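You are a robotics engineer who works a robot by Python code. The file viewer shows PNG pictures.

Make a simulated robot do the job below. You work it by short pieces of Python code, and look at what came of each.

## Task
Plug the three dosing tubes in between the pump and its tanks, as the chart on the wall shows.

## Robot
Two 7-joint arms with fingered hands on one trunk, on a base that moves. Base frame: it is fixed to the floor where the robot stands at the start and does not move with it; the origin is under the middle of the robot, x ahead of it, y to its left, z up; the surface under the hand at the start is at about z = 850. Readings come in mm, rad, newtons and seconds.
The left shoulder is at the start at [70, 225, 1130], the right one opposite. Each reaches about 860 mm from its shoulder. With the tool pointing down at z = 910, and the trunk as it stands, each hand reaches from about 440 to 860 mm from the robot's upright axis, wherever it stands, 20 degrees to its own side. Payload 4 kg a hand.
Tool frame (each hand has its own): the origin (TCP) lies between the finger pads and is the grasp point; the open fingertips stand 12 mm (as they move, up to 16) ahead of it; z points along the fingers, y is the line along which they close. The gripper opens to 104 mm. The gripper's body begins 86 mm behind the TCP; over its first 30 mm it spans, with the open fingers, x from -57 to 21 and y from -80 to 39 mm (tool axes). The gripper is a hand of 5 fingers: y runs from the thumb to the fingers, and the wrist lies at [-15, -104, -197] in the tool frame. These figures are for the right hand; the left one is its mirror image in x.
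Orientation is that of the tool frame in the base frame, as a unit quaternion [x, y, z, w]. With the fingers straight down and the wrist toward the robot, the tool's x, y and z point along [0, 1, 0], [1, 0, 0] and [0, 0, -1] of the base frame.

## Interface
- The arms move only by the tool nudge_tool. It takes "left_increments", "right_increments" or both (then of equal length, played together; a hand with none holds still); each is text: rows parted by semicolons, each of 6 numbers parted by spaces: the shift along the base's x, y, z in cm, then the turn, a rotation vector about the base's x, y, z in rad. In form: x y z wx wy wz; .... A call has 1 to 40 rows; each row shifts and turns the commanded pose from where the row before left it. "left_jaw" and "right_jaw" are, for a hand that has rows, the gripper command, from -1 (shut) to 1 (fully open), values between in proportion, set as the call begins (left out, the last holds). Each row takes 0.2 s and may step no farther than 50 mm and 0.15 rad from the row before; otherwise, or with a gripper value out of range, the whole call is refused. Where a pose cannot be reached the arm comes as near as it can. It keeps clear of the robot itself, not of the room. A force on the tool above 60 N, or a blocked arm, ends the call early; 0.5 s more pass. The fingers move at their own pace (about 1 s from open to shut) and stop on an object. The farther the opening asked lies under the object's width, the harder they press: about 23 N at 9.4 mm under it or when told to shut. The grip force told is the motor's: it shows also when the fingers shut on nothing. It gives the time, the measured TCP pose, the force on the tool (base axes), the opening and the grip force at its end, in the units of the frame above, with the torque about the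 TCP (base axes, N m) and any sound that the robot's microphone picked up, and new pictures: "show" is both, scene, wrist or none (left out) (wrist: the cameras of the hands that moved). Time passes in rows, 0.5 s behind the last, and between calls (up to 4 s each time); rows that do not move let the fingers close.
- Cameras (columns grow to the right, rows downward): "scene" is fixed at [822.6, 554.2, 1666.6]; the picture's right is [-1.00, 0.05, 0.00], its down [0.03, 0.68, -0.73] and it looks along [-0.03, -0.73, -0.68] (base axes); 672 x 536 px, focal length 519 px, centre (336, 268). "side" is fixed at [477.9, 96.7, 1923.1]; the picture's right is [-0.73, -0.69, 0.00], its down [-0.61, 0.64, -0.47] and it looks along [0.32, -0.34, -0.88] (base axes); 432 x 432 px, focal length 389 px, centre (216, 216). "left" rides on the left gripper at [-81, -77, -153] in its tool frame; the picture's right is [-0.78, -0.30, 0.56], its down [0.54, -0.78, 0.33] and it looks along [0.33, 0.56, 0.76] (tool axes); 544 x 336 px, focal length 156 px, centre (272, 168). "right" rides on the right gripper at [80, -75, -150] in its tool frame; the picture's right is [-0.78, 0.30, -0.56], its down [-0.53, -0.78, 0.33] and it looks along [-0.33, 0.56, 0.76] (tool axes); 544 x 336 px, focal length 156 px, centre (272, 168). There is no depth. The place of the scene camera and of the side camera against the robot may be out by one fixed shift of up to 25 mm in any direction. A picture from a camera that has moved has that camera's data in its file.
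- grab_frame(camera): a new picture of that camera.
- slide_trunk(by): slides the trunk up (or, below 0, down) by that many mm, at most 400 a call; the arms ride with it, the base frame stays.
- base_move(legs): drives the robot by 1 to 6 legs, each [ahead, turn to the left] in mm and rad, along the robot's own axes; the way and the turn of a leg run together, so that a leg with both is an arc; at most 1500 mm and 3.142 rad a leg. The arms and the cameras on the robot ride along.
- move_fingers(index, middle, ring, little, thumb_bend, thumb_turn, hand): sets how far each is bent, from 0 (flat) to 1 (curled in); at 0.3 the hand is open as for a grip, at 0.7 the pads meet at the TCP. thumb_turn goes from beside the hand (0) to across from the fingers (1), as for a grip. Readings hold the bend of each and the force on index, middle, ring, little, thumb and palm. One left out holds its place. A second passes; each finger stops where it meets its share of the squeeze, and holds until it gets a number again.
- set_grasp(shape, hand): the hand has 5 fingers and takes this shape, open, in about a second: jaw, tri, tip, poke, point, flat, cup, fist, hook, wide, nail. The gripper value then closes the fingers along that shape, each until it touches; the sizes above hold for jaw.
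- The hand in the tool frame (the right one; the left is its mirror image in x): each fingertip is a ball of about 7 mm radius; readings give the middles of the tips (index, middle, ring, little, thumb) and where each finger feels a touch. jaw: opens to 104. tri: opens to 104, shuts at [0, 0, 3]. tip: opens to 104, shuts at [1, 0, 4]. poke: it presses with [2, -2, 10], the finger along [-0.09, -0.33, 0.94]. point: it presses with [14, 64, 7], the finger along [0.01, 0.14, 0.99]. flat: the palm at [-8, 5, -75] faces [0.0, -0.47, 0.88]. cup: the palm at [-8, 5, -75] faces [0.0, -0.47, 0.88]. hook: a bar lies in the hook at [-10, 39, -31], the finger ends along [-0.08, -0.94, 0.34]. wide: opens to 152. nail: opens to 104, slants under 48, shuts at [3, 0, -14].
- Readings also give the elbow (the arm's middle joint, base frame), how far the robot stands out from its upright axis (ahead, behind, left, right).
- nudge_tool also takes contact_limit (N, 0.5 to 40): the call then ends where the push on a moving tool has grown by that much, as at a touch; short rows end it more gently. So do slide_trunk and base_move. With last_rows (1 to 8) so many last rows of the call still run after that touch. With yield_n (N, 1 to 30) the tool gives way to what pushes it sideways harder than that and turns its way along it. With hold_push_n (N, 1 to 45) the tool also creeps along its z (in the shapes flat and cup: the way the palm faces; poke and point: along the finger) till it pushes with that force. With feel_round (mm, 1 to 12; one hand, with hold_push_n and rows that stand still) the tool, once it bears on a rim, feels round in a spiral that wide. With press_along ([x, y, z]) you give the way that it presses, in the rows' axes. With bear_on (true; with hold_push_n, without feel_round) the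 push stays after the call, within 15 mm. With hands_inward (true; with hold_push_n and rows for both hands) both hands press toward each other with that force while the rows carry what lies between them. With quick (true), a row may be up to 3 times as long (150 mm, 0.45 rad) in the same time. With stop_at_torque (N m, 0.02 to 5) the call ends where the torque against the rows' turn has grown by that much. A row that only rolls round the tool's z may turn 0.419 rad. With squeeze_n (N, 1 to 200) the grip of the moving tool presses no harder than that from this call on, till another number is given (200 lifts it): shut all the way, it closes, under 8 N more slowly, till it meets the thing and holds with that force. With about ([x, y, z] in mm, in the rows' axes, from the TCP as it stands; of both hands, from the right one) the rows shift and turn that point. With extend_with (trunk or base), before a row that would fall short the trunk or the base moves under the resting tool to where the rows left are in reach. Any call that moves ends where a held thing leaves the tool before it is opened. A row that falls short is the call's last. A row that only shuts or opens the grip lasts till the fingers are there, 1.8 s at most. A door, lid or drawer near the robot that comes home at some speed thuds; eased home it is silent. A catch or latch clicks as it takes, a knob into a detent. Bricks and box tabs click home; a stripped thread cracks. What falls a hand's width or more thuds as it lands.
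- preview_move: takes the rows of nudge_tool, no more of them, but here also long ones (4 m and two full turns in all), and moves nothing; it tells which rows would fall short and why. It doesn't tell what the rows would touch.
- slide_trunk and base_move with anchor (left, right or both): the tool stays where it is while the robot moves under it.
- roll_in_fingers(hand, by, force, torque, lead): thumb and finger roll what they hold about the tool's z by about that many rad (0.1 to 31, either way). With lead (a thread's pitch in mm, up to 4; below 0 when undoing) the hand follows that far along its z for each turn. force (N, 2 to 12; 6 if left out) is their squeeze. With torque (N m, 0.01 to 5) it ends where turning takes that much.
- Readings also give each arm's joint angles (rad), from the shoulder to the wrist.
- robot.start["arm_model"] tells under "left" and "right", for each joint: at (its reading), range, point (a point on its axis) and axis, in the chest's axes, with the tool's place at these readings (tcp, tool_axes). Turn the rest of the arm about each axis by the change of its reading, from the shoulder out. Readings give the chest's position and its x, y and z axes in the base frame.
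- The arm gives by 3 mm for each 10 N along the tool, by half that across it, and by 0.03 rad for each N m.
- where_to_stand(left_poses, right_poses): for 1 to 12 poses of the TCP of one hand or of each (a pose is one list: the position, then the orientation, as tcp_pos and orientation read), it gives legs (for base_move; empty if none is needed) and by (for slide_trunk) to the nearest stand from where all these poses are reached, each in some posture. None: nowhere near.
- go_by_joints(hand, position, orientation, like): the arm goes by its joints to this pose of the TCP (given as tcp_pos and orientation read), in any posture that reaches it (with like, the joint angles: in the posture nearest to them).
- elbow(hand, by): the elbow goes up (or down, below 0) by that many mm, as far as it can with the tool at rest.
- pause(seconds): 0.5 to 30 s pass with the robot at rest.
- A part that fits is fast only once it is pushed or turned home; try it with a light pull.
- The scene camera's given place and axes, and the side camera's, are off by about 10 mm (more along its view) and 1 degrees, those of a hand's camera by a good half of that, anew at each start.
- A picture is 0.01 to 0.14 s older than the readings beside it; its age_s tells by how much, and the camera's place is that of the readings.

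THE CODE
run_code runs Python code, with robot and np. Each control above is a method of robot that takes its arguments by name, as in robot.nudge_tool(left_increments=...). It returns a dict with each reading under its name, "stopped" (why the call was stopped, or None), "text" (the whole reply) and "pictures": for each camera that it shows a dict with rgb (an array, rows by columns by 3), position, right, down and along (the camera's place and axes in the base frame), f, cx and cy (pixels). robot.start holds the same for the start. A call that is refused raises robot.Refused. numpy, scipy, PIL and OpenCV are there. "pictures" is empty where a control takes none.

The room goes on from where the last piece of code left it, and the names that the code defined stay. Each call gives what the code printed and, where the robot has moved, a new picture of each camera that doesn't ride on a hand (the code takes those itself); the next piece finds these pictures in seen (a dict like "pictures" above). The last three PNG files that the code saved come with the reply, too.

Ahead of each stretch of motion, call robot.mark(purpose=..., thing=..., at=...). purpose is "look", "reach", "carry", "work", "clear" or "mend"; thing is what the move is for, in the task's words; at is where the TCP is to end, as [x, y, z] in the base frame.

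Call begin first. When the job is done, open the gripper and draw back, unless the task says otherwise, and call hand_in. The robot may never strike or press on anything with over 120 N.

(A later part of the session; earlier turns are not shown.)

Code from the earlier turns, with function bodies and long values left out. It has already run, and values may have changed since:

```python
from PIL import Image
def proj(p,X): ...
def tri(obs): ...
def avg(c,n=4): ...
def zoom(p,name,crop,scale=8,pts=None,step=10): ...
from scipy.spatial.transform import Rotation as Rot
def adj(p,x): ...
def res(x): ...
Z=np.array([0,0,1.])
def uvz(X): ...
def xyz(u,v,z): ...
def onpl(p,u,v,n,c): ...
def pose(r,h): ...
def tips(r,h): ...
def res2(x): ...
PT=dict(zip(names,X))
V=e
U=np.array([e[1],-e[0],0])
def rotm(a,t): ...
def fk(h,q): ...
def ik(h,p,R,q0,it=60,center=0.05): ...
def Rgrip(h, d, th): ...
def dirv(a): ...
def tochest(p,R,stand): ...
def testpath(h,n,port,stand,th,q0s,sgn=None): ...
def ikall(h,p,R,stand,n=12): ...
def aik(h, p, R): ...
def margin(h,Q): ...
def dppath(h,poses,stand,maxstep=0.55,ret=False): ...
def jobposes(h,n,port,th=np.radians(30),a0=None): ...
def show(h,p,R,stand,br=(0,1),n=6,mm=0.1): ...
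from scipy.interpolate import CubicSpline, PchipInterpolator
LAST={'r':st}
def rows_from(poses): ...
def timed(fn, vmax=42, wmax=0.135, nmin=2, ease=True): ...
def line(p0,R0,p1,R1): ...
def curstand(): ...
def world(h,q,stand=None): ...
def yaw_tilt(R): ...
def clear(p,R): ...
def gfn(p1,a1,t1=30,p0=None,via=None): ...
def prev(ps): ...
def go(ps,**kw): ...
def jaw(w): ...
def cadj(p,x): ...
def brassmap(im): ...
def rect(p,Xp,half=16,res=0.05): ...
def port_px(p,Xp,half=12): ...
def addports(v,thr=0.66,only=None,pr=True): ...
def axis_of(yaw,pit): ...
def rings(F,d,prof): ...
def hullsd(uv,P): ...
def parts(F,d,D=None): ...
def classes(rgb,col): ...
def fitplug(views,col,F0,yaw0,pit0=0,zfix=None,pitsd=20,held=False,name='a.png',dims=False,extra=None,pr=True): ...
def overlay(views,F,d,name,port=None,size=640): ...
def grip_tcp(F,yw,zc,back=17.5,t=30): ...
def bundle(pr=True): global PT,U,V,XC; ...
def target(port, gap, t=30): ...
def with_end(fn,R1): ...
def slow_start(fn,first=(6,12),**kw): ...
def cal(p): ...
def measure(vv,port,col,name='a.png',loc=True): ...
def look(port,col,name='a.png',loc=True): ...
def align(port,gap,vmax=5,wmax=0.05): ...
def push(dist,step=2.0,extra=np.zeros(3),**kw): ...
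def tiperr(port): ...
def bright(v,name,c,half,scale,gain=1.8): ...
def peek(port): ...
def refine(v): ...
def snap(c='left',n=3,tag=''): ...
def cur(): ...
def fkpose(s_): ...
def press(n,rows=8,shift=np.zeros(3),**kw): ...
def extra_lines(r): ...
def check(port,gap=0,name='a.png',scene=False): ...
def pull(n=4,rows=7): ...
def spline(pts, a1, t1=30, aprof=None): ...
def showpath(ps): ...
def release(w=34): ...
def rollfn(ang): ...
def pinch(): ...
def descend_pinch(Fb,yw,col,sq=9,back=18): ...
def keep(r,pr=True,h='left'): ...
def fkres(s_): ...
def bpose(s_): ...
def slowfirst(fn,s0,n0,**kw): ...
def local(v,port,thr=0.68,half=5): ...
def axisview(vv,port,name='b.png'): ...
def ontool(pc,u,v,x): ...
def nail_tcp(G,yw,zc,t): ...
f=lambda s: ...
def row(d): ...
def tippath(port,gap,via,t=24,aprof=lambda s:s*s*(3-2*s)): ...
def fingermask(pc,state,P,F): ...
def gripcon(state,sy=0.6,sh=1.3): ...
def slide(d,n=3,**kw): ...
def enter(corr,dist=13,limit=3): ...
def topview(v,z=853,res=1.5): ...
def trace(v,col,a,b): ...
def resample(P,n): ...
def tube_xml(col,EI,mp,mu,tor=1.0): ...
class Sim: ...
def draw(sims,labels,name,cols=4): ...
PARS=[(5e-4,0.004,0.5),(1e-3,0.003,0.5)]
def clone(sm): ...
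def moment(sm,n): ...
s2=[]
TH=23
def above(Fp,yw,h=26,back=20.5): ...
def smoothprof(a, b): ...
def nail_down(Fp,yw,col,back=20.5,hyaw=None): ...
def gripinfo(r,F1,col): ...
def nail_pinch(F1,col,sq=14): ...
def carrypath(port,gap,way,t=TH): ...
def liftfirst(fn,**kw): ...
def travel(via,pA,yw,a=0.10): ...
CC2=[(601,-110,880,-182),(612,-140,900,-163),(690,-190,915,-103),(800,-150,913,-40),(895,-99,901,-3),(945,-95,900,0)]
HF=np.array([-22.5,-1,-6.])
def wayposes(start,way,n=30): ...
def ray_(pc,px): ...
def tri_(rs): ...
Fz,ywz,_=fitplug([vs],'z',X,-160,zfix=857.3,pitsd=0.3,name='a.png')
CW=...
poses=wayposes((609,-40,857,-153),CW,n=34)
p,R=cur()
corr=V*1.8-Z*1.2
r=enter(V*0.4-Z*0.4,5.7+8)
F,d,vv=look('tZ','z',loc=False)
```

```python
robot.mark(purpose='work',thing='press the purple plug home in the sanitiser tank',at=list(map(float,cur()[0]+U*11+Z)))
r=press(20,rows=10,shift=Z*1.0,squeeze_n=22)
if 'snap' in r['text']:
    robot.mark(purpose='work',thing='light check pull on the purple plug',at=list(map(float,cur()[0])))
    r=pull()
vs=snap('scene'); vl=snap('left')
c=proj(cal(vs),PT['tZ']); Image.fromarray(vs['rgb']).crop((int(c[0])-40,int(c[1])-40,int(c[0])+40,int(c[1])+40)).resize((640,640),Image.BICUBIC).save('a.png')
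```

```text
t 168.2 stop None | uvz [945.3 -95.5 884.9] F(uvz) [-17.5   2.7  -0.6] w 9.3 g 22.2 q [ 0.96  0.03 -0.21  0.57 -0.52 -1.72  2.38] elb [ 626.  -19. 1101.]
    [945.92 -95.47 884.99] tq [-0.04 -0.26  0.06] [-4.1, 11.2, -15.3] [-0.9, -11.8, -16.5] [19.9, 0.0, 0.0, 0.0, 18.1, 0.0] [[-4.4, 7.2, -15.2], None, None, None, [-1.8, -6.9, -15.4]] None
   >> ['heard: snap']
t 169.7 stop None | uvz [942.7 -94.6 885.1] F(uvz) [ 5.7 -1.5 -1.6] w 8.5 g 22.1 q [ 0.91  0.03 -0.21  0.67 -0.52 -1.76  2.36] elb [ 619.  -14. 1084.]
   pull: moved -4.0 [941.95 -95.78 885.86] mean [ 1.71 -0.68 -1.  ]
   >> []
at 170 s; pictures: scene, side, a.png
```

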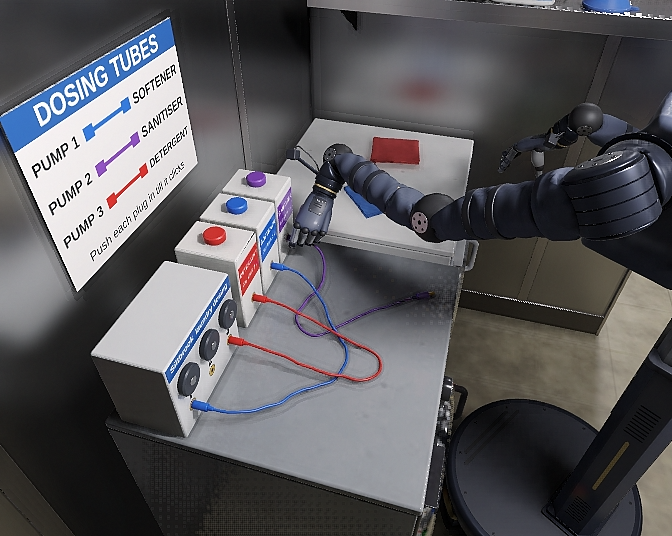

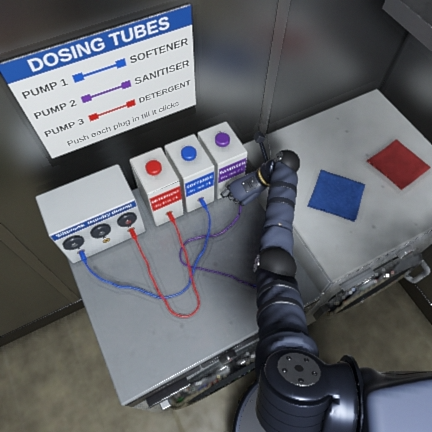

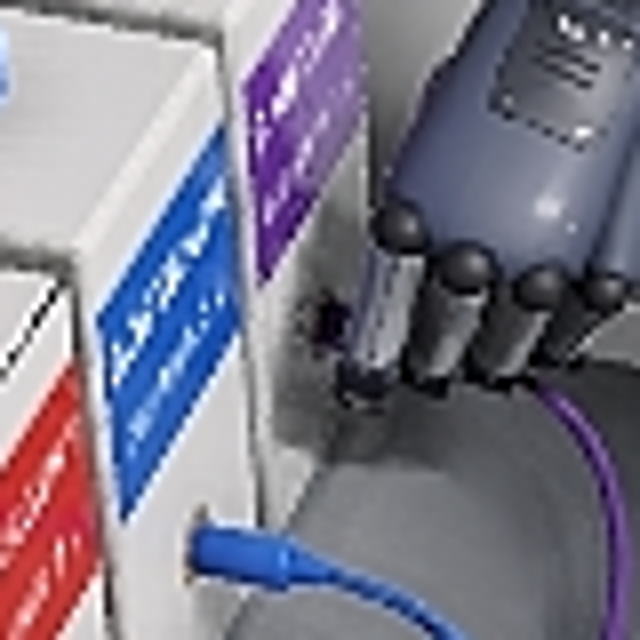

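```python
import time
t0=time.time()
print(PARS)
s3=[]
for k in (0,2):
    c=clone(s2[k]); c.carry('z2',CC2[:-1]+[(959,-96,900,0)],5.0); s3.append(c); print(c.plug('z1'),time.time()-t0)
CWa=[(609,-40,882,-156),(600,0,905,-190),(630,150,925,-255),(770,290,930,-322),(895,308,903,-357),(959,309,900,-360)]
CCWa=[(612,-42,885,-145),(650,-50,920,-100),(730,40,950,-45),(820,230,945,-10),(895,305,903,0),(959,309,900,0)]
out=[];lb=[]
for c0 in s3:
    out.append(c0); lb.append('now')
    for nm,w in (('CW',CWa),('CCW',CCWa)):
        c=clone(c0); c.carry('z1',w,5.0); out.append(c); lb.append(nm)
print(time.time()-t0)
draw(out,lb,'a.png',cols=3)
```

```text
[(0.0005, 0.004, 0.5), (0.001, 0.003, 0.5)]
[ 612.15  -42.98  856.95 -139.08] 11.50879430770874
[ 609.63  -49.41  857.05 -130.48] 18.305243968963623
72.89312028884888
at 170 s; pictures: a.png
```

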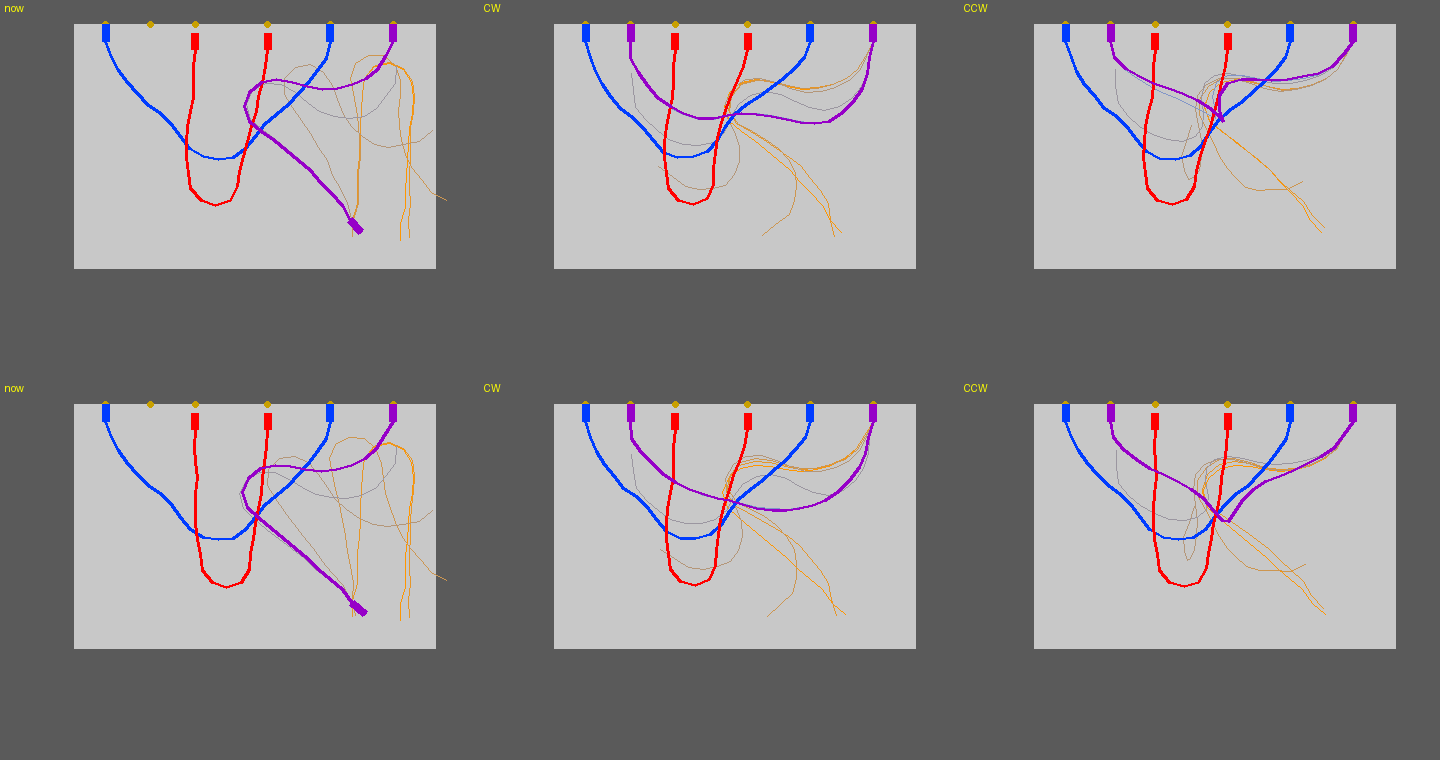

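```python
HP=np.array([[x,y,z] for x in(-24,58) for y in(-68,65) for z in(-129,0)]+[[-81,-77,-153],[-100,-90,-175],[-100,-60,-135]],float)
def sweep(qa,qb,stand,n=11,pr=True):
    out=[]
    for s in np.linspace(0,1,n):
        q=qa+(qb-qa)*s; p_,R_,pts=world('left',q,stand); P=uvz(p_+HP@R_.T); out.append(P)
        if pr: print('%.1f tcp'%s,uvz(p_).round(),'wrist',uvz(pts[5]).round(),'elb',uvz(pts[3]).round(),'maxu %.0f minz %.0f minv %.0f'%(P[:,0].max(),P[:,2].min(),P[:,1].min()))
    return np.array(out)
st=curstand(); sH=(st[0],st[1],st[2],1370.)
Fp,yw=Fz.copy(),ywz
pE=above(Fp,yw,h=70); RE=Rgrip('left',dirv(yw),np.radians(TH))
show('left',pE,RE,sH,br=(1,),n=14)
m,qs=dppath('left',[(pE,RE)]+poses,sH,ret=True); print(m); print(qs[::4].round(2)); print(qs[-1].round(2))
print([uvz(world('left',q,sH)[2][3]).round().tolist() for q in qs[::5]])
```

```text
br 1 0.11 [ 1.42 -0.29  2.44  1.96  2.3   1.57  0.73] [ 605. -114. 1306.]
  br 1 0.15 [-0.03 -0.26  0.65  1.96 -2.56  1.82  2.22] [ 352.   63. 1047.]
  br 1 0.2 [-0.08 -0.2   0.59  1.96 -2.5   1.77  2.28] [ 350.   85. 1044.]
  br 1 0.26 [-0.11 -0.14  0.53  1.96 -2.45  1.73  2.34] [ 350.  107. 1042.]
  br 1 0.32 [-0.15 -0.08  0.48  1.96 -2.39  1.68  2.39] [ 351.  129. 1041.]
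  br 1 0.38 [-0.18 -0.01  0.43  1.96 -2.35  1.63  2.45] [ 354.  151. 1042.]
  br 1 0.44 [-0.21  0.05  0.37  1.96 -2.3   1.57  2.5 ] [ 358.  173. 1044.]
  br 1 0.45 [-0.23  0.12  0.32  1.96 -2.25  1.51  2.55] [ 363.  194. 1047.]
  br 1 0.41 [-0.25  0.18  0.28  1.96 -2.21  1.46  2.59] [ 370.  215. 1052.]
  br 1 0.36 [-0.27  0.25  0.23  1.96 -2.17  1.4   2.64] [ 378.  235. 1058.]
  br 1 0.32 [-0.28  0.32  0.18  1.96 -2.14  1.33  2.68] [ 387.  253. 1065.]
  br 1 0.28 [-0.3   0.39  0.13  1.96 -2.1   1.27  2.72] [ 397.  271. 1073.]
  br 1 0.24 [-0.3   0.46  0.08  1.96 -2.07  1.2   2.76] [ 408.  288. 1083.]
  br 1 0.21 [-0.31  0.53  0.03  1.96 -2.04  1.14  2.8 ] [ 420.  303. 1093.]
  br 1 0.17 [-0.31  0.6  -0.02  1.96 -2.01  1.07  2.83] [ 433.  317. 1104.]
  br 1 0.14 [-0.31  0.67 -0.07  1.96 -1.98  1.    2.87] [ 447.  330. 1117.]
  br 1 0.1 [-0.3   0.74 -0.13  1.96 -1.95  0.94  2.9 ] [ 461.  340. 1130.]
  br 1 0.2 [ 0.91  1.26 -1.81  1.96 -1.97  0.15 -2.8 ] [ 630.  336. 1293.]
  br 1 0.51 [ 1.11  1.23 -2.05  1.96 -2.22  0.09 -2.49] [ 643.  324. 1306.]
  br 1 0.13 [ 1.41  1.15 -2.43  1.96  2.22  0.09 -0.55] [ 667.  297. 1332.]
0.4142782550763357
[[-0.23  0.12  0.32  1.96 -2.25  1.51  2.55]
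 [-0.25  0.38  0.09  1.79 -2.06  1.25  2.54]
 [ 0.01  0.81 -0.38  1.68 -1.62  1.27  2.23]
 [ 0.39  1.01 -0.9   1.6  -1.42  1.47  1.74]
 [ 0.86  1.13 -1.54  1.64 -1.46  1.57  1.24]
 [ 1.22  1.2  -2.04  1.69 -1.75  1.54  0.74]
 [ 1.19  1.27 -2.06  1.64 -2.17  1.41  0.26]
 [ 0.99  1.26 -1.86  1.43 -2.41  1.18 -0.1 ]
 [ 1.01  1.16 -1.85  1.18 -2.35  1.06 -0.28]]
[ 1.03  1.11 -1.86  1.08 -2.3   1.03 -0.34]
[[364.0, 194.0, 1047.0], [430.0, 274.0, 1077.0], [572.0, 312.0, 1169.0], [636.0, 307.0, 1251.0], [654.0, 312.0, 1314.0], [636.0, 335.0, 1314.0], [642.0, 321.0, 1292.0]]
at 170 s; pictures: none, as the robot has not moved
```

```python
q0=np.array(LAST['r']['left_joint angles']); st=curstand()
def testcw(qE,H,nf=14,nc=24,way=None,pr=True):
    way=way or CW
    sh=Z*(st[3]-H)
    flip=[world('left',q0+(qE-q0)*s,st)[:2] for s in np.linspace(0,1,nf+1)]; flip[0]=cur()
    car=[(p_+sh,R_) for p_,R_ in wayposes((609,-40,857,-153),way,n=nc)]
    t=robot.preview_move(left_increments=rows_from(flip+car))['text']
    if pr: print(H,t.split('left fingertips')[0][:700])
    return t
def ikq(p,R,stand,like):
    Q=aik('left',*tochest(p,R,stand))[0].reshape(-1,7); return Q[np.abs(Q-like).sum(1).argmin()]
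for H in (1273,1330,1370,1410):
    s_=(st[0],st[1],st[2],H); qE=ikq(pE,RE,s_,np.array([-0.23,0.12,0.32,1.96,-2.25,1.51,2.55])); print(qE); testcw(qE,H)
```

```text
[-0.12  0.11  0.4   2.19 -2.24  1.8   2.75]
1273 every row is in reach

[-0.21  0.14  0.34  2.06 -2.24  1.61  2.64]
1330 every row is in reach

[-0.23  0.12  0.32  1.96 -2.25  1.51  2.55]
1370 every row is in reach

[-0.23  0.1   0.31  1.84 -2.26  1.43  2.45]
1410 every row is in reach
at 170 s; pictures: scene, side
```

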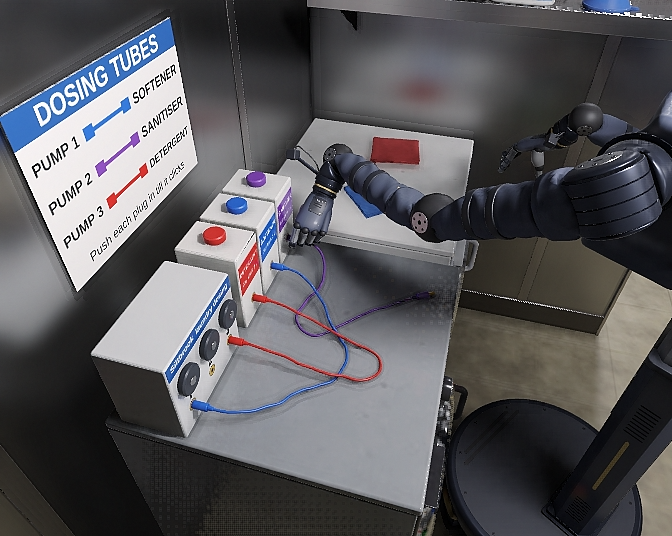

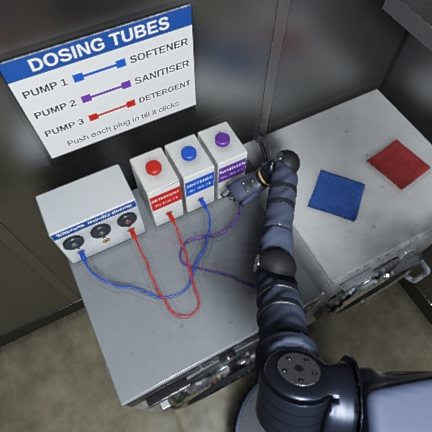

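```python
qE=ikq(pE,RE,st,np.array([-0.23,0.12,0.32,1.96,-2.25,1.51,2.55]))
print(testcw(qE,st[3],pr=False))
g=gfn(pE,yw,TH); direct=[g(s) for s in np.linspace(0,1,12)]
car=wayposes((609,-40,857,-153),CW,n=26)
print(robot.preview_move(left_increments=rows_from(direct+car))['text'])
sweep(q0,qE,st);
```

```text
every row is in reach
left fingertips at the last pose, as now bent (base frame): [[998.0, -5.0, 901.0], [967.0, -7.0, 937.0], [949.0, -3.0, 937.0], [936.0, -1.0, 937.0], [989.0, -26.0, 902.0]]
left hand would fall short: row 30, 31, 32, 33, 34, 35, 36, 37 (row 30: joint 3, 7 at its end (1 is at the shoulder); short by 4.0 mm and 0.017 rad; another posture of the arm reaches the last pose; with extend_with the robot looks for a place from which the rows are in reach)
left fingertips at the last pose, as now bent (base frame): [[999.0, -5.0, 900.0], [968.0, -7.0, 936.0], [950.0, -3.0, 936.0], [937.0, 0.0, 936.0], [990.0, -26.0, 901.0]]
0.0 tcp [941. -98. 887.] wrist [ 863. -207. 1066.] elb [ 619.  -16. 1087.] maxu 990 minz 866 minv -186
0.1 tcp [1004. -120.  907.] wrist [ 852. -189. 1055.] elb [ 604.   -2. 1060.] maxu 1032 minz 863 minv -189
0.2 tcp [1042. -143.  954.] wrist [ 840. -165. 1047.] elb [ 586.   14. 1035.] maxu 1079 minz 899 minv -209
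0.3 tcp [1047. -164. 1012.] wrist [ 827. -136. 1041.] elb [ 566.   31. 1013.] maxu 1089 minz 952 minv -224
0.4 tcp [1019. -184. 1063.] wrist [ 812. -103. 1038.] elb [545.  49. 994.] maxu 1074 minz 990 minv -233
0.5 tcp [ 965. -201. 1093.] wrist [ 794.  -68. 1037.] elb [521.  68. 977.] maxu 1039 minz 1010 minv -235
0.6 tcp [ 896. -211. 1092.] wrist [ 773.  -31. 1040.] elb [497.  89. 964.] maxu 980 minz 1004 minv -226
0.7 tcp [ 823. -205. 1060.] wrist [ 749.    6. 1046.] elb [471. 109. 954.] maxu 909 minz 977 minv -226
0.8 tcp [ 753. -175. 1008.] wrist [ 722.   41. 1057.] elb [445. 131. 948.] maxu 849 minz 937 minv -217
0.9 tcp [ 688. -116.  953.] wrist [ 691.   74. 1071.] elb [418. 152. 946.] maxu 798 minz 903 minv -175
1.0 tcp [624. -32. 914.] wrist [ 657.  102. 1090.] elb [391. 174. 946.] maxu 746 minz 891 minv -100
at 170 s; pictures: scene, side
```

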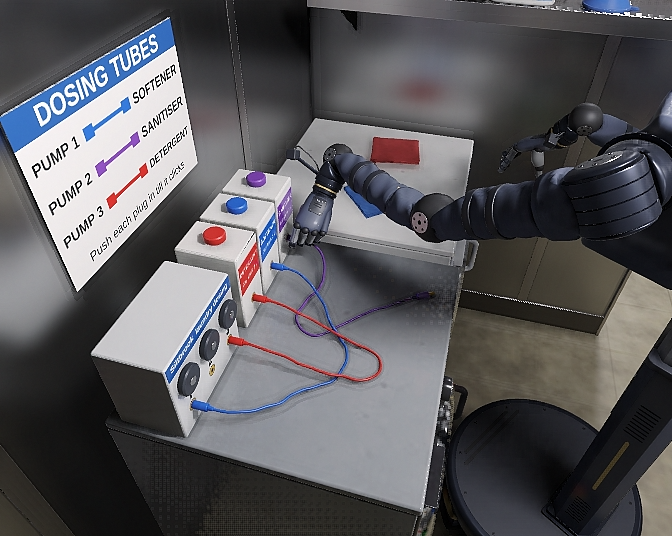

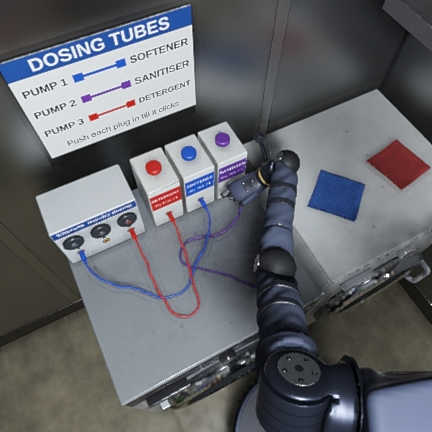

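```python
def dp0(poses,stand,qs0,maxstep=0.6):
    prev_=np.array([9.]); QS=[qs0[None]]; back=[]
    for p_,R_ in poses:
        r=aik('left',*tochest(p_,R_,stand))
        if r is None: return -1,None
        Q=r[0].reshape(-1,7); m=margin('left',Q); k=np.nonzero(m>-0.3)[0]; Q=Q[k]; m=m[k]
        D=np.abs(Q[:,None]-QS[-1][None]).max(-1); sc=np.where(D<maxstep,prev_[None]-0.002*D,-9); back.append(sc.argmax(1)); prev_=np.minimum(m,sc.max(1)); QS.append(Q)
    i=prev_.argmax(); qs=[QS[-1][i]]
    for bi,Q in zip(back[::-1],QS[-2::-1]): i=bi[i]; qs.append(Q[i])
    return prev_.max(),np.array(qs[::-1])
def wayroll(start,way,roll,n=30):
    W=np.array([start]+list(way),float); tt=np.r_[0,np.cumsum(np.sqrt(np.linalg.norm(np.diff(W*[1,1,1,2],axis=0),axis=1)))]; cs=CubicSpline(tt/tt[-1],W,bc_type='natural'); out=[]
    for s in np.linspace(0,1,n):
        q=cs(s); x=np.clip((s-0.2)/0.55,0,1); Rs=Rot.from_rotvec(dirv(q[3])*np.radians(roll)*x*x*(3-2*x)).as_matrix()@Rgrip('left',dirv(q[3]),np.radians(TH)); out.append((xyz(*q[:3])-Rs@HF,Rs))
    return out
for H in (1273,1330,1390):
    s_=(st[0],st[1],st[2],H)
    for roll in (-30,-15,0,15,30):
        ps_=wayroll((609,-40,857,-153),CW,roll,n=36)
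        qa=ikq(*ps_[0],s_,np.array([0.3,0.6,-0.6,1.8,1.2,-1.2,-0.3]))
        m,qs=dp0(ps_,s_,qa); print(H,roll,round(m,2),qs[-1].round(2),uvz(world('left',qs[-1],s_)[2][3]).round())
```

```text
1273 -30 0.09 [-1.03  2.02 -0.08  1.29 -1.21  0.39 -0.82] [ 658.  306. 1329.]
1273 -15 -0.19 [-1.34  2.64 -0.61  1.35  0.59  0.13 -1.93] [ 713.  117. 1322.]
1273 0 -9.0 [ 1.85  0.61  2.81  1.36  1.62 -0.46  3.06] [ 712.  148. 1329.]
1273 15 -9.0 [ 1.73  0.5   2.83  1.3   1.61 -0.69  3.12] [ 716.  109. 1298.]
1273 30 -9.0 [ 1.58  0.41  2.84  1.19  1.66 -0.91  3.09] [ 713.   79. 1256.]
1330 -30 -0.21 [-1.36  2.13 -0.02  1.16 -0.78  0.23 -1.07] [ 686.  266. 1347.]
1330 -15 -9.0 [ 1.7   0.68  2.82  1.22  2.12 -0.16  2.65] [ 714.  168. 1345.]
1330 0 -9.0 [ 1.62  0.55  2.81  1.21  1.76 -0.37  3.07] [ 717.  125. 1326.]
1330 15 -9.0 [ 1.51  0.44  2.8   1.13  1.79 -0.61  3.1 ] [ 713.   89. 1292.]
1330 30 -9.0 [ 1.37  0.39  2.86  0.98  1.77 -0.9   3.05] [ 704.   79. 1250.]
1390 -30 -9.0 [ 1.43  0.73  2.86  0.97 -2.12 -0.28  0.78] [ 707.  186. 1337.]
1390 -15 -9.0 [ 1.44  0.62  2.85  1.03  2.71 -0.12  2.22] [ 712.  151. 1338.]
1390 0 -9.0 [ 1.38  0.49  2.8   1.    2.06 -0.32  2.94] [ 708.  112. 1316.]
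1390 15 -9.0 [ 1.27  0.43  2.84  0.88  1.96 -0.62  3.  ] [ 698.   94. 1285.]
1390 30 -9.0 [ 1.09  0.36  2.82  0.64  2.04 -0.9   2.9 ] [ 675.   88. 1233.]
at 170 s; pictures: none, as the robot has not moved
```

```python
H=1370.; sH=(st[0],st[1],st[2],H)
def ss_(x,a,b): x=np.clip((x-a)/(b-a),0,1); return x*x*(3-2*x)
def boxd(P):
    # distance to the block of tanks and pump (with caps), table, wall
    lo=np.array([944,-145,850]); hi=np.array([1200,440,1065]); d=np.linalg.norm(np.maximum(np.maximum(lo-P,P-hi),0),axis=-1); return d
def flipfn(pS,RS,qS,pE,RE,qE,a=0.0):
    # joint path, corrected so that its ends match the real poses
    e0=pS-world('left',qS,sH)[0]; w0=Rot.from_matrix(RS@world('left',qS,sH)[1].T).as_rotvec()
    e1=pE-world('left',qE,sH)[0]; w1=Rot.from_matrix(RE@world('left',qE,sH)[1].T).as_rotvec()
    def fq(s):
        q=qS.copy(); q[:4]+=(qE-qS)[:4]*(1-(1-s)**2.2); q[4:]+=(qE-qS)[4:]*s; return q
    return fq
pE=above(Fp,yw,h=26); RE=Rgrip('left',dirv(yw),np.radians(TH))
qE=ikq(pE,RE,sH,np.array([-0.23,0.12,0.32,1.96,-2.25,1.51,2.55]))
qB=ikq(above(Fp,yw,h=75),RE,sH,qE)
p,R=cur(); pS=p+Z*(H-st[3])
# via poses
RA=Rgrip('left',dirv(-8),np.radians(35)); qA=ikq(xyz(850,-95,1000),RA,sH,q0+np.array([-0.3,0,0.1,0.8,0,0,0]))
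print(qA,qB,qE)
qM=(qA+qB)/2; qM[:4]=qA[:4]*0.2+qB[:4]*0.8
K=np.array([q0,qA,qM,qB,qE]); tk=np.r_[0,np.cumsum(np.linalg.norm(np.diff(K,axis=0),axis=1)**0.7)]; tk/=tk[-1]
from scipy.interpolate import PchipInterpolator
cq=PchipInterpolator(tk,K)
for s in np.linspace(0,1,25):
    q=cq(s); p_,R_,pts=world('left',q,sH); P=uvz(p_+HP@R_.T)
    print('%.2f tcp'%s,uvz(p_).round(),'wr',uvz(pts[5]).round(),'elb',uvz(pts[3]).round(),'box %.0f minz %.0f minv %.0f maxz %.0f'%(boxd(P).min(),P[:,2].min(),P[:,1].min(),P[:,2].max()),q[4:].round(1))
```

```text
[ 0.42  0.04 -0.3   1.49 -0.73 -1.84  2.25] [-0.23  0.12  0.33  1.97 -2.25  1.53  2.56] [-0.23  0.1   0.31  1.83 -2.26  1.42  2.44]
0.00 tcp [941. -98. 984.] wr [ 863. -207. 1162.] elb [ 619.  -16. 1183.] box 0 minz 963 minv -186 maxz 1183 [-0.5 -1.8  2.4]
0.04 tcp [ 927. -107.  987.] wr [ 833. -212. 1161.] elb [ 601.   -5. 1156.] box 0 minz 964 minv -198 maxz 1187 [-0.5 -1.8  2.3]
0.08 tcp [ 909. -114.  993.] wr [ 801. -211. 1162.] elb [ 582.    7. 1132.] box 10 minz 966 minv -203 maxz 1194 [-0.6 -1.8  2.3]
0.12 tcp [ 890. -115.  998.] wr [ 769. -205. 1163.] elb [ 562.   20. 1111.] box 26 minz 968 minv -202 maxz 1201 [-0.6 -1.8  2.3]
0.17 tcp [ 872. -110. 1002.] wr [ 741. -196. 1162.] elb [ 542.   33. 1094.] box 44 minz 970 minv -195 maxz 1205 [-0.7 -1.8  2.3]
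0.21 tcp [ 855.  -99. 1002.] wr [ 717. -184. 1156.] elb [ 523.   46. 1080.] box 61 minz 968 minv -185 maxz 1203 [-0.7 -1.8  2.3]
0.25 tcp [843. -84. 997.] wr [ 700. -171. 1145.] elb [ 506.   59. 1069.] box 72 minz 962 minv -172 maxz 1196 [-0.8 -1.8  2.3]
0.29 tcp [ 848.  -66. 1000.] wr [ 690. -150. 1134.] elb [ 488.   74. 1060.] box 68 minz 960 minv -153 maxz 1195 [-0.8 -1.7  2.3]
0.33 tcp [ 863.  -46. 1011.] wr [ 686. -123. 1124.] elb [ 471.   89. 1053.] box 53 minz 964 minv -130 maxz 1197 [-0.9 -1.6  2.3]
0.38 tcp [ 882.  -27. 1032.] wr [ 685.  -92. 1115.] elb [ 454.  105. 1047.] box 34 minz 976 minv -106 maxz 1201 [-1.  -1.4  2.3]
0.42 tcp [ 899.  -11. 1060.] wr [ 685.  -59. 1107.] elb [ 439.  120. 1044.] box 32 minz 995 minv -84 maxz 1203 [-1.1 -1.1  2.3]
0.46 tcp [ 907.   -4. 1089.] wr [ 685.  -26. 1100.] elb [ 425.  135. 1042.] box 19 minz 1016 minv -72 maxz 1203 [-1.2 -0.9  2.3]
0.50 tcp [ 907.   -7. 1114.] wr [ 684.    5. 1096.] elb [ 413.  147. 1041.] box 27 minz 1033 minv -71 maxz 1203 [-1.3 -0.6  2.4]
0.54 tcp [ 897.  -21. 1128.] wr [ 682.   29. 1093.] elb [ 404.  158. 1041.] box 54 minz 1043 minv -77 maxz 1208 [-1.4 -0.4  2.4]
0.58 tcp [ 880.  -43. 1130.] wr [ 678.   46. 1092.] elb [ 396.  165. 1042.] box 67 minz 1044 minv -89 maxz 1218 [-1.5 -0.2  2.4]
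0.62 tcp [ 856.  -71. 1121.] wr [ 675.   56. 1092.] elb [ 390.  170. 1042.] box 71 minz 1036 minv -103 maxz 1221 [-1.6  0.1  2.4]
0.67 tcp [ 823.  -98. 1097.] wr [ 672.   67. 1093.] elb [ 385.  176. 1043.] box 68 minz 1017 minv -113 maxz 1212 [-1.7  0.3  2.4]
0.71 tcp [ 782. -114. 1060.] wr [ 668.   76. 1093.] elb [ 380.  180. 1044.] box 80 minz 987 minv -146 maxz 1189 [-1.8  0.6  2.5]
0.75 tcp [ 739. -112. 1015.] wr [ 666.   84. 1094.] elb [ 376.  184. 1045.] box 119 minz 955 minv -159 maxz 1156 [-1.9  0.9  2.5]
0.79 tcp [697. -95. 975.] wr [ 663.   91. 1095.] elb [ 372.  188. 1046.] box 154 minz 927 minv -152 maxz 1123 [-2.1  1.1  2.5]
0.83 tcp [662. -69. 945.] wr [ 661.   96. 1095.] elb [ 369.  191. 1046.] box 173 minz 909 minv -133 maxz 1121 [-2.2  1.3  2.5]
0.88 tcp [637. -45. 927.] wr [ 659.  100. 1095.] elb [ 367.  193. 1047.] box 189 minz 900 minv -112 maxz 1120 [-2.2  1.5  2.6]
0.92 tcp [625. -33. 919.] wr [ 658.  102. 1095.] elb [ 365.  194. 1047.] box 198 minz 896 minv -100 maxz 1119 [-2.3  1.5  2.6]
0.96 tcp [623. -31. 904.] wr [ 658.  103. 1080.] elb [ 362.  194. 1047.] box 199 minz 881 minv -99 maxz 1105 [-2.3  1.5  2.5]
1.00 tcp [624. -32. 870.] wr [ 657.  102. 1046.] elb [ 360.  191. 1047.] box 198 minz 847 minv -100 maxz 1070 [-2.3  1.4  2.4]
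at 170 s; pictures: none, as the robot has not moved
```

```python
from scipy.optimize import minimize
from scipy.interpolate import BSpline
def bez(K,s):
    c=[k for k in K]
    while len(c)>1: c=[a+(b-a)*s for a,b in zip(c[:-1],c[1:])]
    return c[0]
qB=ikq(above(Fp,yw,h=110),RE,sH,qE)
SS=np.linspace(0,1,25)
def cost(x,pr=False):
    K=[q0,q0+x[:7],x[7:14],x[14:21],qB,qE]; c=0; prevP=None; prevq=None
    for s in SS:
        q=bez(K,s); p_,R_,pts=world('left',q,sH); P=uvz(p_+HP@R_.T); T=uvz(p_)
        need=min(85,s*420); c+=max(0,need-boxd(P).min())**2*0.02
        if s<0.9: c+=max(0,min(950,880+(0.92-s)*500)-P[:,2].min())**2*0.02
        c+=max(0,-260-P[:,1].min())**2*0.02+max(0,1035-pts[3][2])**2*0.02+max(0,0.3-margin('left',q))**2*2000
        if prevP is not None: c+=np.sum((T-prevP)**2)/400+np.sum((q-prevq)**2)*60
        prevP=T; prevq=q
        if pr: print('%.2f tcp'%s,T.round(),'wr',uvz(pts[5]).round(),'elb',uvz(pts[3]).round(),'box %.0f minz %.0f minv %.0f'%(boxd(P).min(),P[:,2].min(),P[:,1].min()),q.round(1))
    return c
x0=np.r_[qA-q0,qA*0.6+qB*0.4,qA*0.3+qB*0.7]
t0=time.time(); so=minimize(cost,x0,method='L-BFGS-B',options=dict(maxiter=60,maxfun=2500)); print(so.fun,time.time()-t0); cost(so.x,True)
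```

```text
118.12963665348958 39.200263261795044
0.00 tcp [941. -98. 984.] wr [ 863. -207. 1162.] elb [ 619.  -16. 1183.] box 0 minz 963 minv -186 [ 0.9  0.  -0.2  0.7 -0.5 -1.8  2.4]
0.04 tcp [ 954. -102. 1040.] wr [ 811. -226. 1158.] elb [ 591.   -7. 1147.] box 3 minz 989 minv -231 [ 0.8  0.  -0.3  0.9 -0.9 -1.7  2.3]
0.08 tcp [ 936. -110. 1072.] wr [ 758. -228. 1138.] elb [ 558.    8. 1113.] box 35 minz 1004 minv -255 [ 0.6 -0.  -0.3  1.1 -1.1 -1.7  2.3]
0.12 tcp [ 908. -113. 1083.] wr [ 713. -217. 1112.] elb [ 523.   27. 1086.] box 52 minz 1006 minv -262 [ 0.5 -0.  -0.4  1.3 -1.3 -1.6  2.2]
0.17 tcp [ 882. -111. 1080.] wr [ 676. -197. 1084.] elb [ 488.   50. 1065.] box 71 minz 999 minv -256 [ 0.3 -0.  -0.4  1.4 -1.5 -1.5  2.2]
0.21 tcp [ 860. -105. 1071.] wr [ 647. -170. 1059.] elb [ 456.   75. 1051.] box 84 minz 987 minv -243 [ 0.2  0.  -0.3  1.5 -1.6 -1.4  2.2]
0.25 tcp [ 844.  -98. 1058.] wr [ 625. -140. 1039.] elb [ 428.  100. 1043.] box 91 minz 974 minv -224 [ 0.1  0.  -0.3  1.5 -1.7 -1.2  2.2]
0.29 tcp [ 832.  -91. 1045.] wr [ 610. -107. 1023.] elb [ 404.  125. 1040.] box 93 minz 962 minv -202 [-0.   0.  -0.3  1.6 -1.8 -1.1  2.2]
0.33 tcp [ 824.  -86. 1034.] wr [ 601.  -75. 1014.] elb [ 386.  148. 1040.] box 92 minz 953 minv -177 [-0.1  0.1 -0.2  1.7 -1.8 -0.9  2.2]
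0.38 tcp [ 817.  -84. 1027.] wr [ 598.  -44. 1011.] elb [ 373.  169. 1042.] box 89 minz 949 minv -156 [-0.2  0.1 -0.2  1.7 -1.8 -0.7  2.2]
0.42 tcp [ 811.  -85. 1025.] wr [ 599.  -16. 1015.] elb [ 366.  187. 1046.] box 86 minz 950 minv -138 [-0.2  0.1 -0.1  1.8 -1.9 -0.6  2.2]
0.46 tcp [ 805.  -88. 1025.] wr [ 604.    9. 1024.] elb [ 362.  203. 1049.] box 85 minz 955 minv -122 [-0.3  0.2 -0.1  1.8 -1.9 -0.4  2.2]
0.50 tcp [ 798.  -93. 1028.] wr [ 611.   29. 1037.] elb [ 362.  215. 1052.] box 86 minz 962 minv -123 [-0.3  0.2 -0.   1.9 -1.9 -0.2  2.2]
0.54 tcp [ 789.  -98. 1030.] wr [ 619.   46. 1052.] elb [ 365.  224. 1055.] box 90 minz 969 minv -135 [-0.3  0.2  0.   1.9 -2.   0.   2.3]
0.58 tcp [ 778. -102. 1030.] wr [ 628.   59. 1069.] elb [ 368.  230. 1057.] box 98 minz 975 minv -146 [-0.3  0.2  0.1  2.  -2.   0.2  2.3]
0.62 tcp [ 766. -103. 1027.] wr [ 635.   70. 1085.] elb [ 373.  233. 1057.] box 106 minz 977 minv -152 [-0.3  0.2  0.1  2.  -2.   0.4  2.3]
0.67 tcp [ 752. -100. 1019.] wr [ 642.   78. 1099.] elb [ 377.  233. 1057.] box 117 minz 974 minv -154 [-0.3  0.3  0.1  2.  -2.1  0.6  2.3]
0.71 tcp [ 738.  -93. 1007.] wr [ 648.   84. 1110.] elb [ 380.  231. 1057.] box 129 minz 968 minv -151 [-0.3  0.2  0.2  2.  -2.1  0.7  2.4]
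0.75 tcp [723. -82. 991.] wr [ 653.   90. 1115.] elb [ 381.  227. 1055.] box 142 minz 958 minv -144 [-0.2  0.2  0.2  2.  -2.1  0.9  2.4]
0.79 tcp [707. -70. 972.] wr [ 657.   94. 1116.] elb [ 380.  221. 1053.] box 158 minz 943 minv -134 [-0.2  0.2  0.2  2.  -2.2  1.1  2.4]
0.83 tcp [688. -58. 951.] wr [ 660.   97. 1110.] elb [ 378.  214. 1051.] box 173 minz 925 minv -124 [-0.2  0.2  0.3  2.  -2.2  1.2  2.4]
0.88 tcp [668. -47. 930.] wr [ 662.  100. 1099.] elb [ 374.  206. 1050.] box 178 minz 906 minv -114 [-0.2  0.2  0.3  2.  -2.2  1.3  2.5]
0.92 tcp [648. -39. 909.] wr [ 662.  101. 1083.] elb [ 369.  199. 1048.] box 185 minz 886 minv -107 [-0.2  0.1  0.3  1.9 -2.2  1.4  2.5]
0.96 tcp [632. -34. 889.] wr [ 660.  102. 1064.] elb [ 364.  194. 1047.] box 193 minz 866 minv -102 [-0.2  0.1  0.3  1.9 -2.3  1.4  2.5]
1.00 tcp [624. -32. 870.] wr [ 657.  102. 1046.] elb [ 360.  191. 1047.] box 198 minz 847 minv -100 [-0.2  0.1  0.3  1.8 -2.3  1.4  2.4]
at 170 s; pictures: none, as the robot has not moved
```

```python
for H_ in (1273,1330,1370):
    s_=(st[0],st[1],st[2],H_)
    for roll in (0,):
        ps_=[(above(Fp,yw,h=60),RE)]+wayroll((609,-40,857,-153),CW,roll,n=40)
        qa=ikq(*ps_[0],s_,np.array([-0.15,0.0,0.45,2.1,-2.35,1.7,2.55]))
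        m,qs=dp0(ps_,s_,qa,maxstep=0.4); print(H_,roll,round(m,2))
        for q in qs[1::5]: print('   ',q.round(2),uvz(world('left',q,s_)[2][3]).round())
```

```text
1273 0 0.22
    [-0.16  0.17  0.35  2.17 -2.2   1.71  2.77] [391. 197. 950.]
    [-0.18  0.31  0.25  2.05 -2.09  1.59  2.69] [412. 235. 962.]
    [-0.01  0.73 -0.07  1.9  -1.66  1.66  2.36] [ 520.  300. 1025.]
    [ 0.37  1.12 -0.69  1.83 -1.36  1.71  1.82] [ 604.  332. 1133.]
    [ 1.22  1.3  -1.74  1.87 -1.42  1.74  1.18] [ 639.  335. 1233.]
    [ 1.72  1.38 -2.34  1.91 -1.83  1.72  0.54] [ 626.  354. 1271.]
    [ 1.45  1.47 -2.09  1.81 -2.28  1.53 -0.03] [ 604.  375. 1257.]
    [ 1.19  1.41 -1.81  1.57 -2.38  1.3  -0.33] [ 615.  363. 1242.]
    [ 1.23  1.31 -1.83  1.36 -2.32  1.23 -0.44] [ 637.  338. 1234.]
1330 0 0.35
    [-0.22  0.13  0.33  2.04 -2.24  1.58  2.62] [ 370.  196. 1007.]
    [-0.23  0.34  0.17  1.91 -2.08  1.42  2.58] [ 406.  249. 1024.]
    [ 0.    0.8  -0.26  1.77 -1.63  1.46  2.24] [ 530.  311. 1097.]
    [ 0.42  1.08 -0.87  1.71 -1.41  1.59  1.71] [ 608.  321. 1181.]
    [ 1.14  1.21 -1.81  1.75 -1.46  1.61  1.13] [ 651.  316. 1270.]
    [ 1.42  1.29 -2.19  1.79 -1.87  1.59  0.57] [ 643.  333. 1303.]
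    [ 1.14  1.37 -1.91  1.68 -2.31  1.42  0.04] [ 621.  355. 1289.]
    [ 1.03  1.31 -1.78  1.43 -2.41  1.2  -0.26] [ 630.  342. 1272.]
    [ 1.08  1.2  -1.81  1.21 -2.33  1.12 -0.38] [ 649.  316. 1262.]
1370 0 0.46
    [-0.23  0.11  0.32  1.93 -2.26  1.49  2.52] [ 362.  194. 1047.]
    [-0.23  0.32  0.14  1.79 -2.09  1.34  2.48] [ 402.  244. 1061.]
    [ 0.04  0.82 -0.39  1.66 -1.61  1.35  2.16] [ 537.  309. 1139.]
    [ 0.5   1.05 -1.05  1.6  -1.4   1.49  1.63] [ 616.  308. 1217.]
    [ 1.13  1.14 -1.91  1.65 -1.46  1.5   1.1 ] [ 660.  296. 1298.]
    [ 1.16  1.24 -1.99  1.69 -1.92  1.55  0.57] [ 645.  324. 1313.]
    [ 1.09  1.28 -1.96  1.57 -2.3   1.33  0.1 ] [ 635.  336. 1311.]
    [ 1.13  1.2  -2.04  1.31 -2.35  1.07 -0.15] [ 650.  314. 1303.]
    [ 1.12  1.1  -2.01  1.08 -2.25  0.99 -0.3 ] [ 664.  287. 1289.]
at 170 s; pictures: none, as the robot has not moved
```

```python
H=1365.; sH=(st[0],st[1],st[2],H)
p,R=cur(); pS=p+Z*(H-st[3])
q1=ikq(pS-U*170,R,sH,q0+np.array([-0.6,0,0.0,1.0,0,0,0])); print(q0,q1)
qE=ikq(pE,RE,sH,np.array([-0.23,0.12,0.32,1.96,-2.25,1.51,2.55])); qB=ikq(above(Fp,yw,h=110),RE,sH,qE)
SS=np.r_[0,0.02,np.linspace(0.04,1,25)]
def cost(x,pr=False):
    K=[q0,q1,x[:7],x[7:14],qB,qE]; c=0; prevP=None; prevq=None; s0=0
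    for s in SS:
        q=bez(K,s); p_,R_,pts=world('left',q,sH); P=uvz(p_+HP@R_.T); T=uvz(p_)
        need=min(90,s*450); c+=max(0,need-boxd(P).min())**2*0.05
        if s<0.9: c+=max(0,min(950,880+(0.92-s)*500)-P[:,2].min())**2*0.02
        c+=max(0,-260-P[:,1].min())**2*0.02+max(0,1030-pts[3][2])**2*0.02+max(0,0.3-margin('left',q))**2*2000
        if prevP is not None: c+=(np.sum((T-prevP)**2)/400+np.sum((q-prevq)**2)*60)*0.04/(s-s0)
        prevP=T; prevq=q; s0=s
        if pr: print('%.2f tcp'%s,T.round(),'wr',uvz(pts[5]).round(),'elb',uvz(pts[3]).round(),'box %.0f minz %.0f minv %.0f'%(boxd(P).min(),P[:,2].min(),P[:,1].min()),q.round(1))
    return c
so2=minimize(cost,so.x[7:],method='L-BFGS-B',options=dict(maxiter=60,maxfun=1800)); print(so2.fun); cost(so2.x,True)
```

```text
[ 0.91  0.03 -0.21  0.67 -0.52 -1.76  2.36] [ 0.44  0.01 -0.36  1.49 -0.59 -2.19  2.34]
180.19859211589565
0.00 tcp [941. -98. 979.] wr [ 863. -207. 1157.] elb [ 619.  -16. 1178.] box 0 minz 958 minv -186 [ 0.9  0.  -0.2  0.7 -0.5 -1.8  2.4]
0.02 tcp [ 930. -101.  977.] wr [ 848. -212. 1153.] elb [ 609.  -13. 1165.] box 0 minz 955 minv -192 [ 0.9  0.  -0.2  0.8 -0.5 -1.8  2.4]
0.04 tcp [ 919. -108.  975.] wr [ 828. -218. 1147.] elb [ 597.  -11. 1150.] box 5 minz 950 minv -200 [ 0.8  0.  -0.2  0.8 -0.6 -1.8  2.4]
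0.08 tcp [ 895. -126.  972.] wr [ 778. -230. 1133.] elb [ 563.   -6. 1119.] box 27 minz 942 minv -219 [ 0.7 -0.  -0.3  1.  -0.7 -1.8  2.4]
0.12 tcp [ 870. -143.  976.] wr [ 724. -233. 1119.] elb [ 524.    3. 1091.] box 49 minz 939 minv -229 [ 0.5 -0.1 -0.3  1.2 -0.8 -1.7  2.4]
0.16 tcp [ 847. -152.  987.] wr [ 673. -226. 1108.] elb [ 482.   16. 1069.] box 70 minz 943 minv -227 [ 0.4 -0.1 -0.3  1.4 -1.  -1.6  2.5]
0.20 tcp [ 826. -151. 1004.] wr [ 631. -207. 1099.] elb [ 443.   36. 1052.] box 89 minz 955 minv -220 [ 0.2 -0.1 -0.3  1.5 -1.1 -1.5  2.5]
0.24 tcp [ 808. -142. 1023.] wr [ 598. -182. 1090.] elb [ 410.   60. 1042.] box 105 minz 968 minv -211 [ 0.1 -0.1 -0.3  1.7 -1.2 -1.4  2.5]
0.28 tcp [ 793. -131. 1040.] wr [ 574. -151. 1081.] elb [ 383.   90. 1036.] box 118 minz 978 minv -198 [-0.  -0.1 -0.3  1.8 -1.3 -1.2  2.5]
0.32 tcp [ 780. -122. 1052.] wr [ 557. -117. 1071.] elb [ 365.  124. 1035.] box 129 minz 983 minv -187 [-0.1 -0.  -0.3  1.8 -1.4 -1.1  2.5]
0.36 tcp [ 769. -117. 1058.] wr [ 548.  -82. 1062.] elb [ 356.  161. 1038.] box 137 minz 983 minv -177 [-0.2  0.1 -0.3  1.9 -1.5 -0.9  2.5]
0.40 tcp [ 760. -114. 1057.] wr [ 546.  -47. 1053.] elb [ 355.  198. 1044.] box 135 minz 978 minv -167 [-0.3  0.1 -0.3  2.  -1.5 -0.8  2.5]
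0.44 tcp [ 752. -113. 1051.] wr [ 552.  -13. 1047.] elb [ 362.  233. 1053.] box 132 minz 970 minv -156 [-0.3  0.3 -0.3  2.  -1.5 -0.6  2.5]
0.48 tcp [ 746. -111. 1042.] wr [ 564.   19. 1045.] elb [ 375.  265. 1065.] box 128 minz 960 minv -143 [-0.3  0.4 -0.2  2.  -1.5 -0.5  2.5]
0.52 tcp [ 743. -107. 1033.] wr [ 582.   48. 1046.] elb [ 392.  291. 1078.] box 124 minz 953 minv -127 [-0.4  0.5 -0.2  2.  -1.4 -0.3  2.4]
0.56 tcp [ 743. -102. 1025.] wr [ 605.   72. 1053.] elb [ 409.  311. 1092.] box 120 minz 949 minv -125 [-0.4  0.5 -0.2  2.  -1.4 -0.2  2.4]
0.60 tcp [ 743.  -95. 1020.] wr [ 629.   92. 1063.] elb [ 426.  324. 1103.] box 117 minz 950 minv -128 [-0.3  0.6 -0.1  2.  -1.4  0.   2.4]
0.64 tcp [ 744.  -88. 1017.] wr [ 652.  108. 1075.] elb [ 438.  331. 1110.] box 116 minz 952 minv -129 [-0.3  0.7 -0.1  1.9 -1.4  0.2  2.4]
0.68 tcp [ 742.  -80. 1014.] wr [ 672.  119. 1088.] elb [ 446.  331. 1113.] box 118 minz 955 minv -128 [-0.3  0.7 -0.   1.9 -1.5  0.4  2.4]
0.72 tcp [ 738.  -72. 1008.] wr [ 686.  127. 1098.] elb [ 448.  326. 1109.] box 124 minz 954 minv -125 [-0.3  0.7  0.1  1.9 -1.5  0.5  2.4]
0.76 tcp [729. -63. 997.] wr [ 695.  131. 1104.] elb [ 445.  315. 1100.] box 134 minz 949 minv -120 [-0.3  0.6  0.1  1.9 -1.6  0.7  2.4]
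0.80 tcp [717. -54. 980.] wr [ 697.  131. 1105.] elb [ 436.  298. 1087.] box 148 minz 938 minv -114 [-0.3  0.5  0.2  1.9 -1.7  0.9  2.4]
0.84 tcp [700. -45. 958.] wr [ 693.  128. 1100.] elb [ 421.  275. 1072.] box 152 minz 921 minv -108 [-0.2  0.4  0.2  1.9 -1.8  1.1  2.4]
0.88 tcp [680. -38. 934.] wr [ 685.  122. 1090.] elb [ 403.  249. 1059.] box 162 minz 902 minv -104 [-0.2  0.3  0.3  1.9 -2.   1.2  2.5]
0.92 tcp [656. -34. 910.] wr [ 674.  114. 1077.] elb [ 384.  222. 1049.] box 176 minz 882 minv -101 [-0.2  0.2  0.3  1.9 -2.1  1.4  2.5]
0.96 tcp [635. -32. 889.] wr [ 664.  106. 1062.] elb [ 368.  201. 1044.] box 190 minz 864 minv -100 [-0.2  0.1  0.3  1.9 -2.2  1.4  2.5]
1.00 tcp [624. -32. 870.] wr [ 657.  102. 1046.] elb [ 360.  191. 1042.] box 198 minz 847 minv -100 [-0.2  0.1  0.3  1.8 -2.3  1.4  2.5]
at 170 s; pictures: none, as the robot has not moved
```

```python
robot.mark(purpose='clear',thing='purple tube plug in the sanitiser tank',at=list(map(float,cur()[0]+Z*92)))
release(27)
r=keep(robot.slide_trunk(by=92)); extra_lines(r); print(curstand())
def mkflip(pE,RE):
    sN=curstand(); qN=np.array(LAST['r']['left_joint angles']); p,R=cur()
    K=[qN,q1,so2.x[:7],so2.x[7:14],qB,qE]
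    pa,Ra,_=world('left',qN,sN); pb,Rb,_=world('left',qE,sN)
    w0=Rot.from_matrix(R@Ra.T).as_rotvec(); w1=Rot.from_matrix(RE@Rb.T).as_rotvec()
    def fn(s):
        p_,R_,_=world('left',bez(K,s),sN)
        return p_+(p-pa)*(1-s)+(pE-pb)*s, Rot.from_rotvec(w0*(1-s)+w1*s).as_matrix()@R_
    return fn
vs=snap('scene',n=5); Fp,yw,_=fitplug([vs],'z',Fp,yw,zfix=857.3,pitsd=0.3,name='a.png')
pE=above(Fp,yw); RE=Rgrip('left',dirv(yw),np.radians(TH))
ff=mkflip(pE,RE); ps=timed(ff,vmax=42,wmax=0.142); print(len(ps),prev(ps)); print([uvz(a).round().tolist() for a,b in ps])
t=robot.preview_move(left_increments=rows_from(ps[::2][:-1]+[ps[-1]]+wayposes((609,-40,857,-153),CW,n=21)))['text']; print(t)
```

```text
t 171.6 stop None | uvz [942.2 -94.1 886.2] F(uvz) [ 0.7 -0.2  0.2] w 27.0 g 0.0 q [ 0.91  0.03 -0.21  0.67 -0.52 -1.76  2.36] elb [ 619.  -14. 1084.]
t 173.3 stop None | uvz [941.6 -95.4 977.5] F(uvz) [ 0.6  0.8 -0.6] w 27.0 g 0.1 q [ 0.91  0.03 -0.2   0.66 -0.53 -1.76  2.36] elb [ 617.  -15. 1177.]
   >> []
(185.8, -90.0, -0.904, 1365.2)
front uvz [609.24 -41.67 857.3 ] yaw -147.5 pitch -0.0 dims [ 7.5  28.2   3.45 15.8 ] sd [0.39 0.4  0.2  1.26 0.3 ]
29 True
[[941.0, -96.0, 978.0], [928.0, -100.0, 976.0], [905.0, -116.0, 973.0], [883.0, -133.0, 973.0], [863.0, -144.0, 978.0], [844.0, -150.0, 989.0], [826.0, -149.0, 1003.0], [810.0, -142.0, 1020.0], [796.0, -132.0, 1035.0], [785.0, -123.0, 1048.0], [775.0, -117.0, 1055.0], [767.0, -114.0, 1058.0], [760.0, -113.0, 1057.0], [754.0, -112.0, 1053.0], [749.0, -111.0, 1048.0], [745.0, -110.0, 1041.0], [743.0, -107.0, 1034.0], [742.0, -104.0, 1028.0], [742.0, -99.0, 1023.0], [743.0, -93.0, 1019.0], [743.0, -86.0, 1017.0], [742.0, -79.0, 1014.0], [736.0, -69.0, 1006.0], [724.0, -58.0, 990.0], [704.0, -47.0, 964.0], [680.0, -38.0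, 935.0], [651.0, -33.0, 905.0], [629.0, -33.0, 883.0], [623.0, -32.0, 870.0]]
every row is in reach
left fingertips at the last pose, as now bent (base frame): [[1003.0, 5.0, 900.0], [973.0, -10.0, 927.0], [955.0, -8.0, 927.0], [942.0, -6.0, 929.0], [988.0, -36.0, 901.0]]
at 173 s; pictures: scene, side, a.png
```

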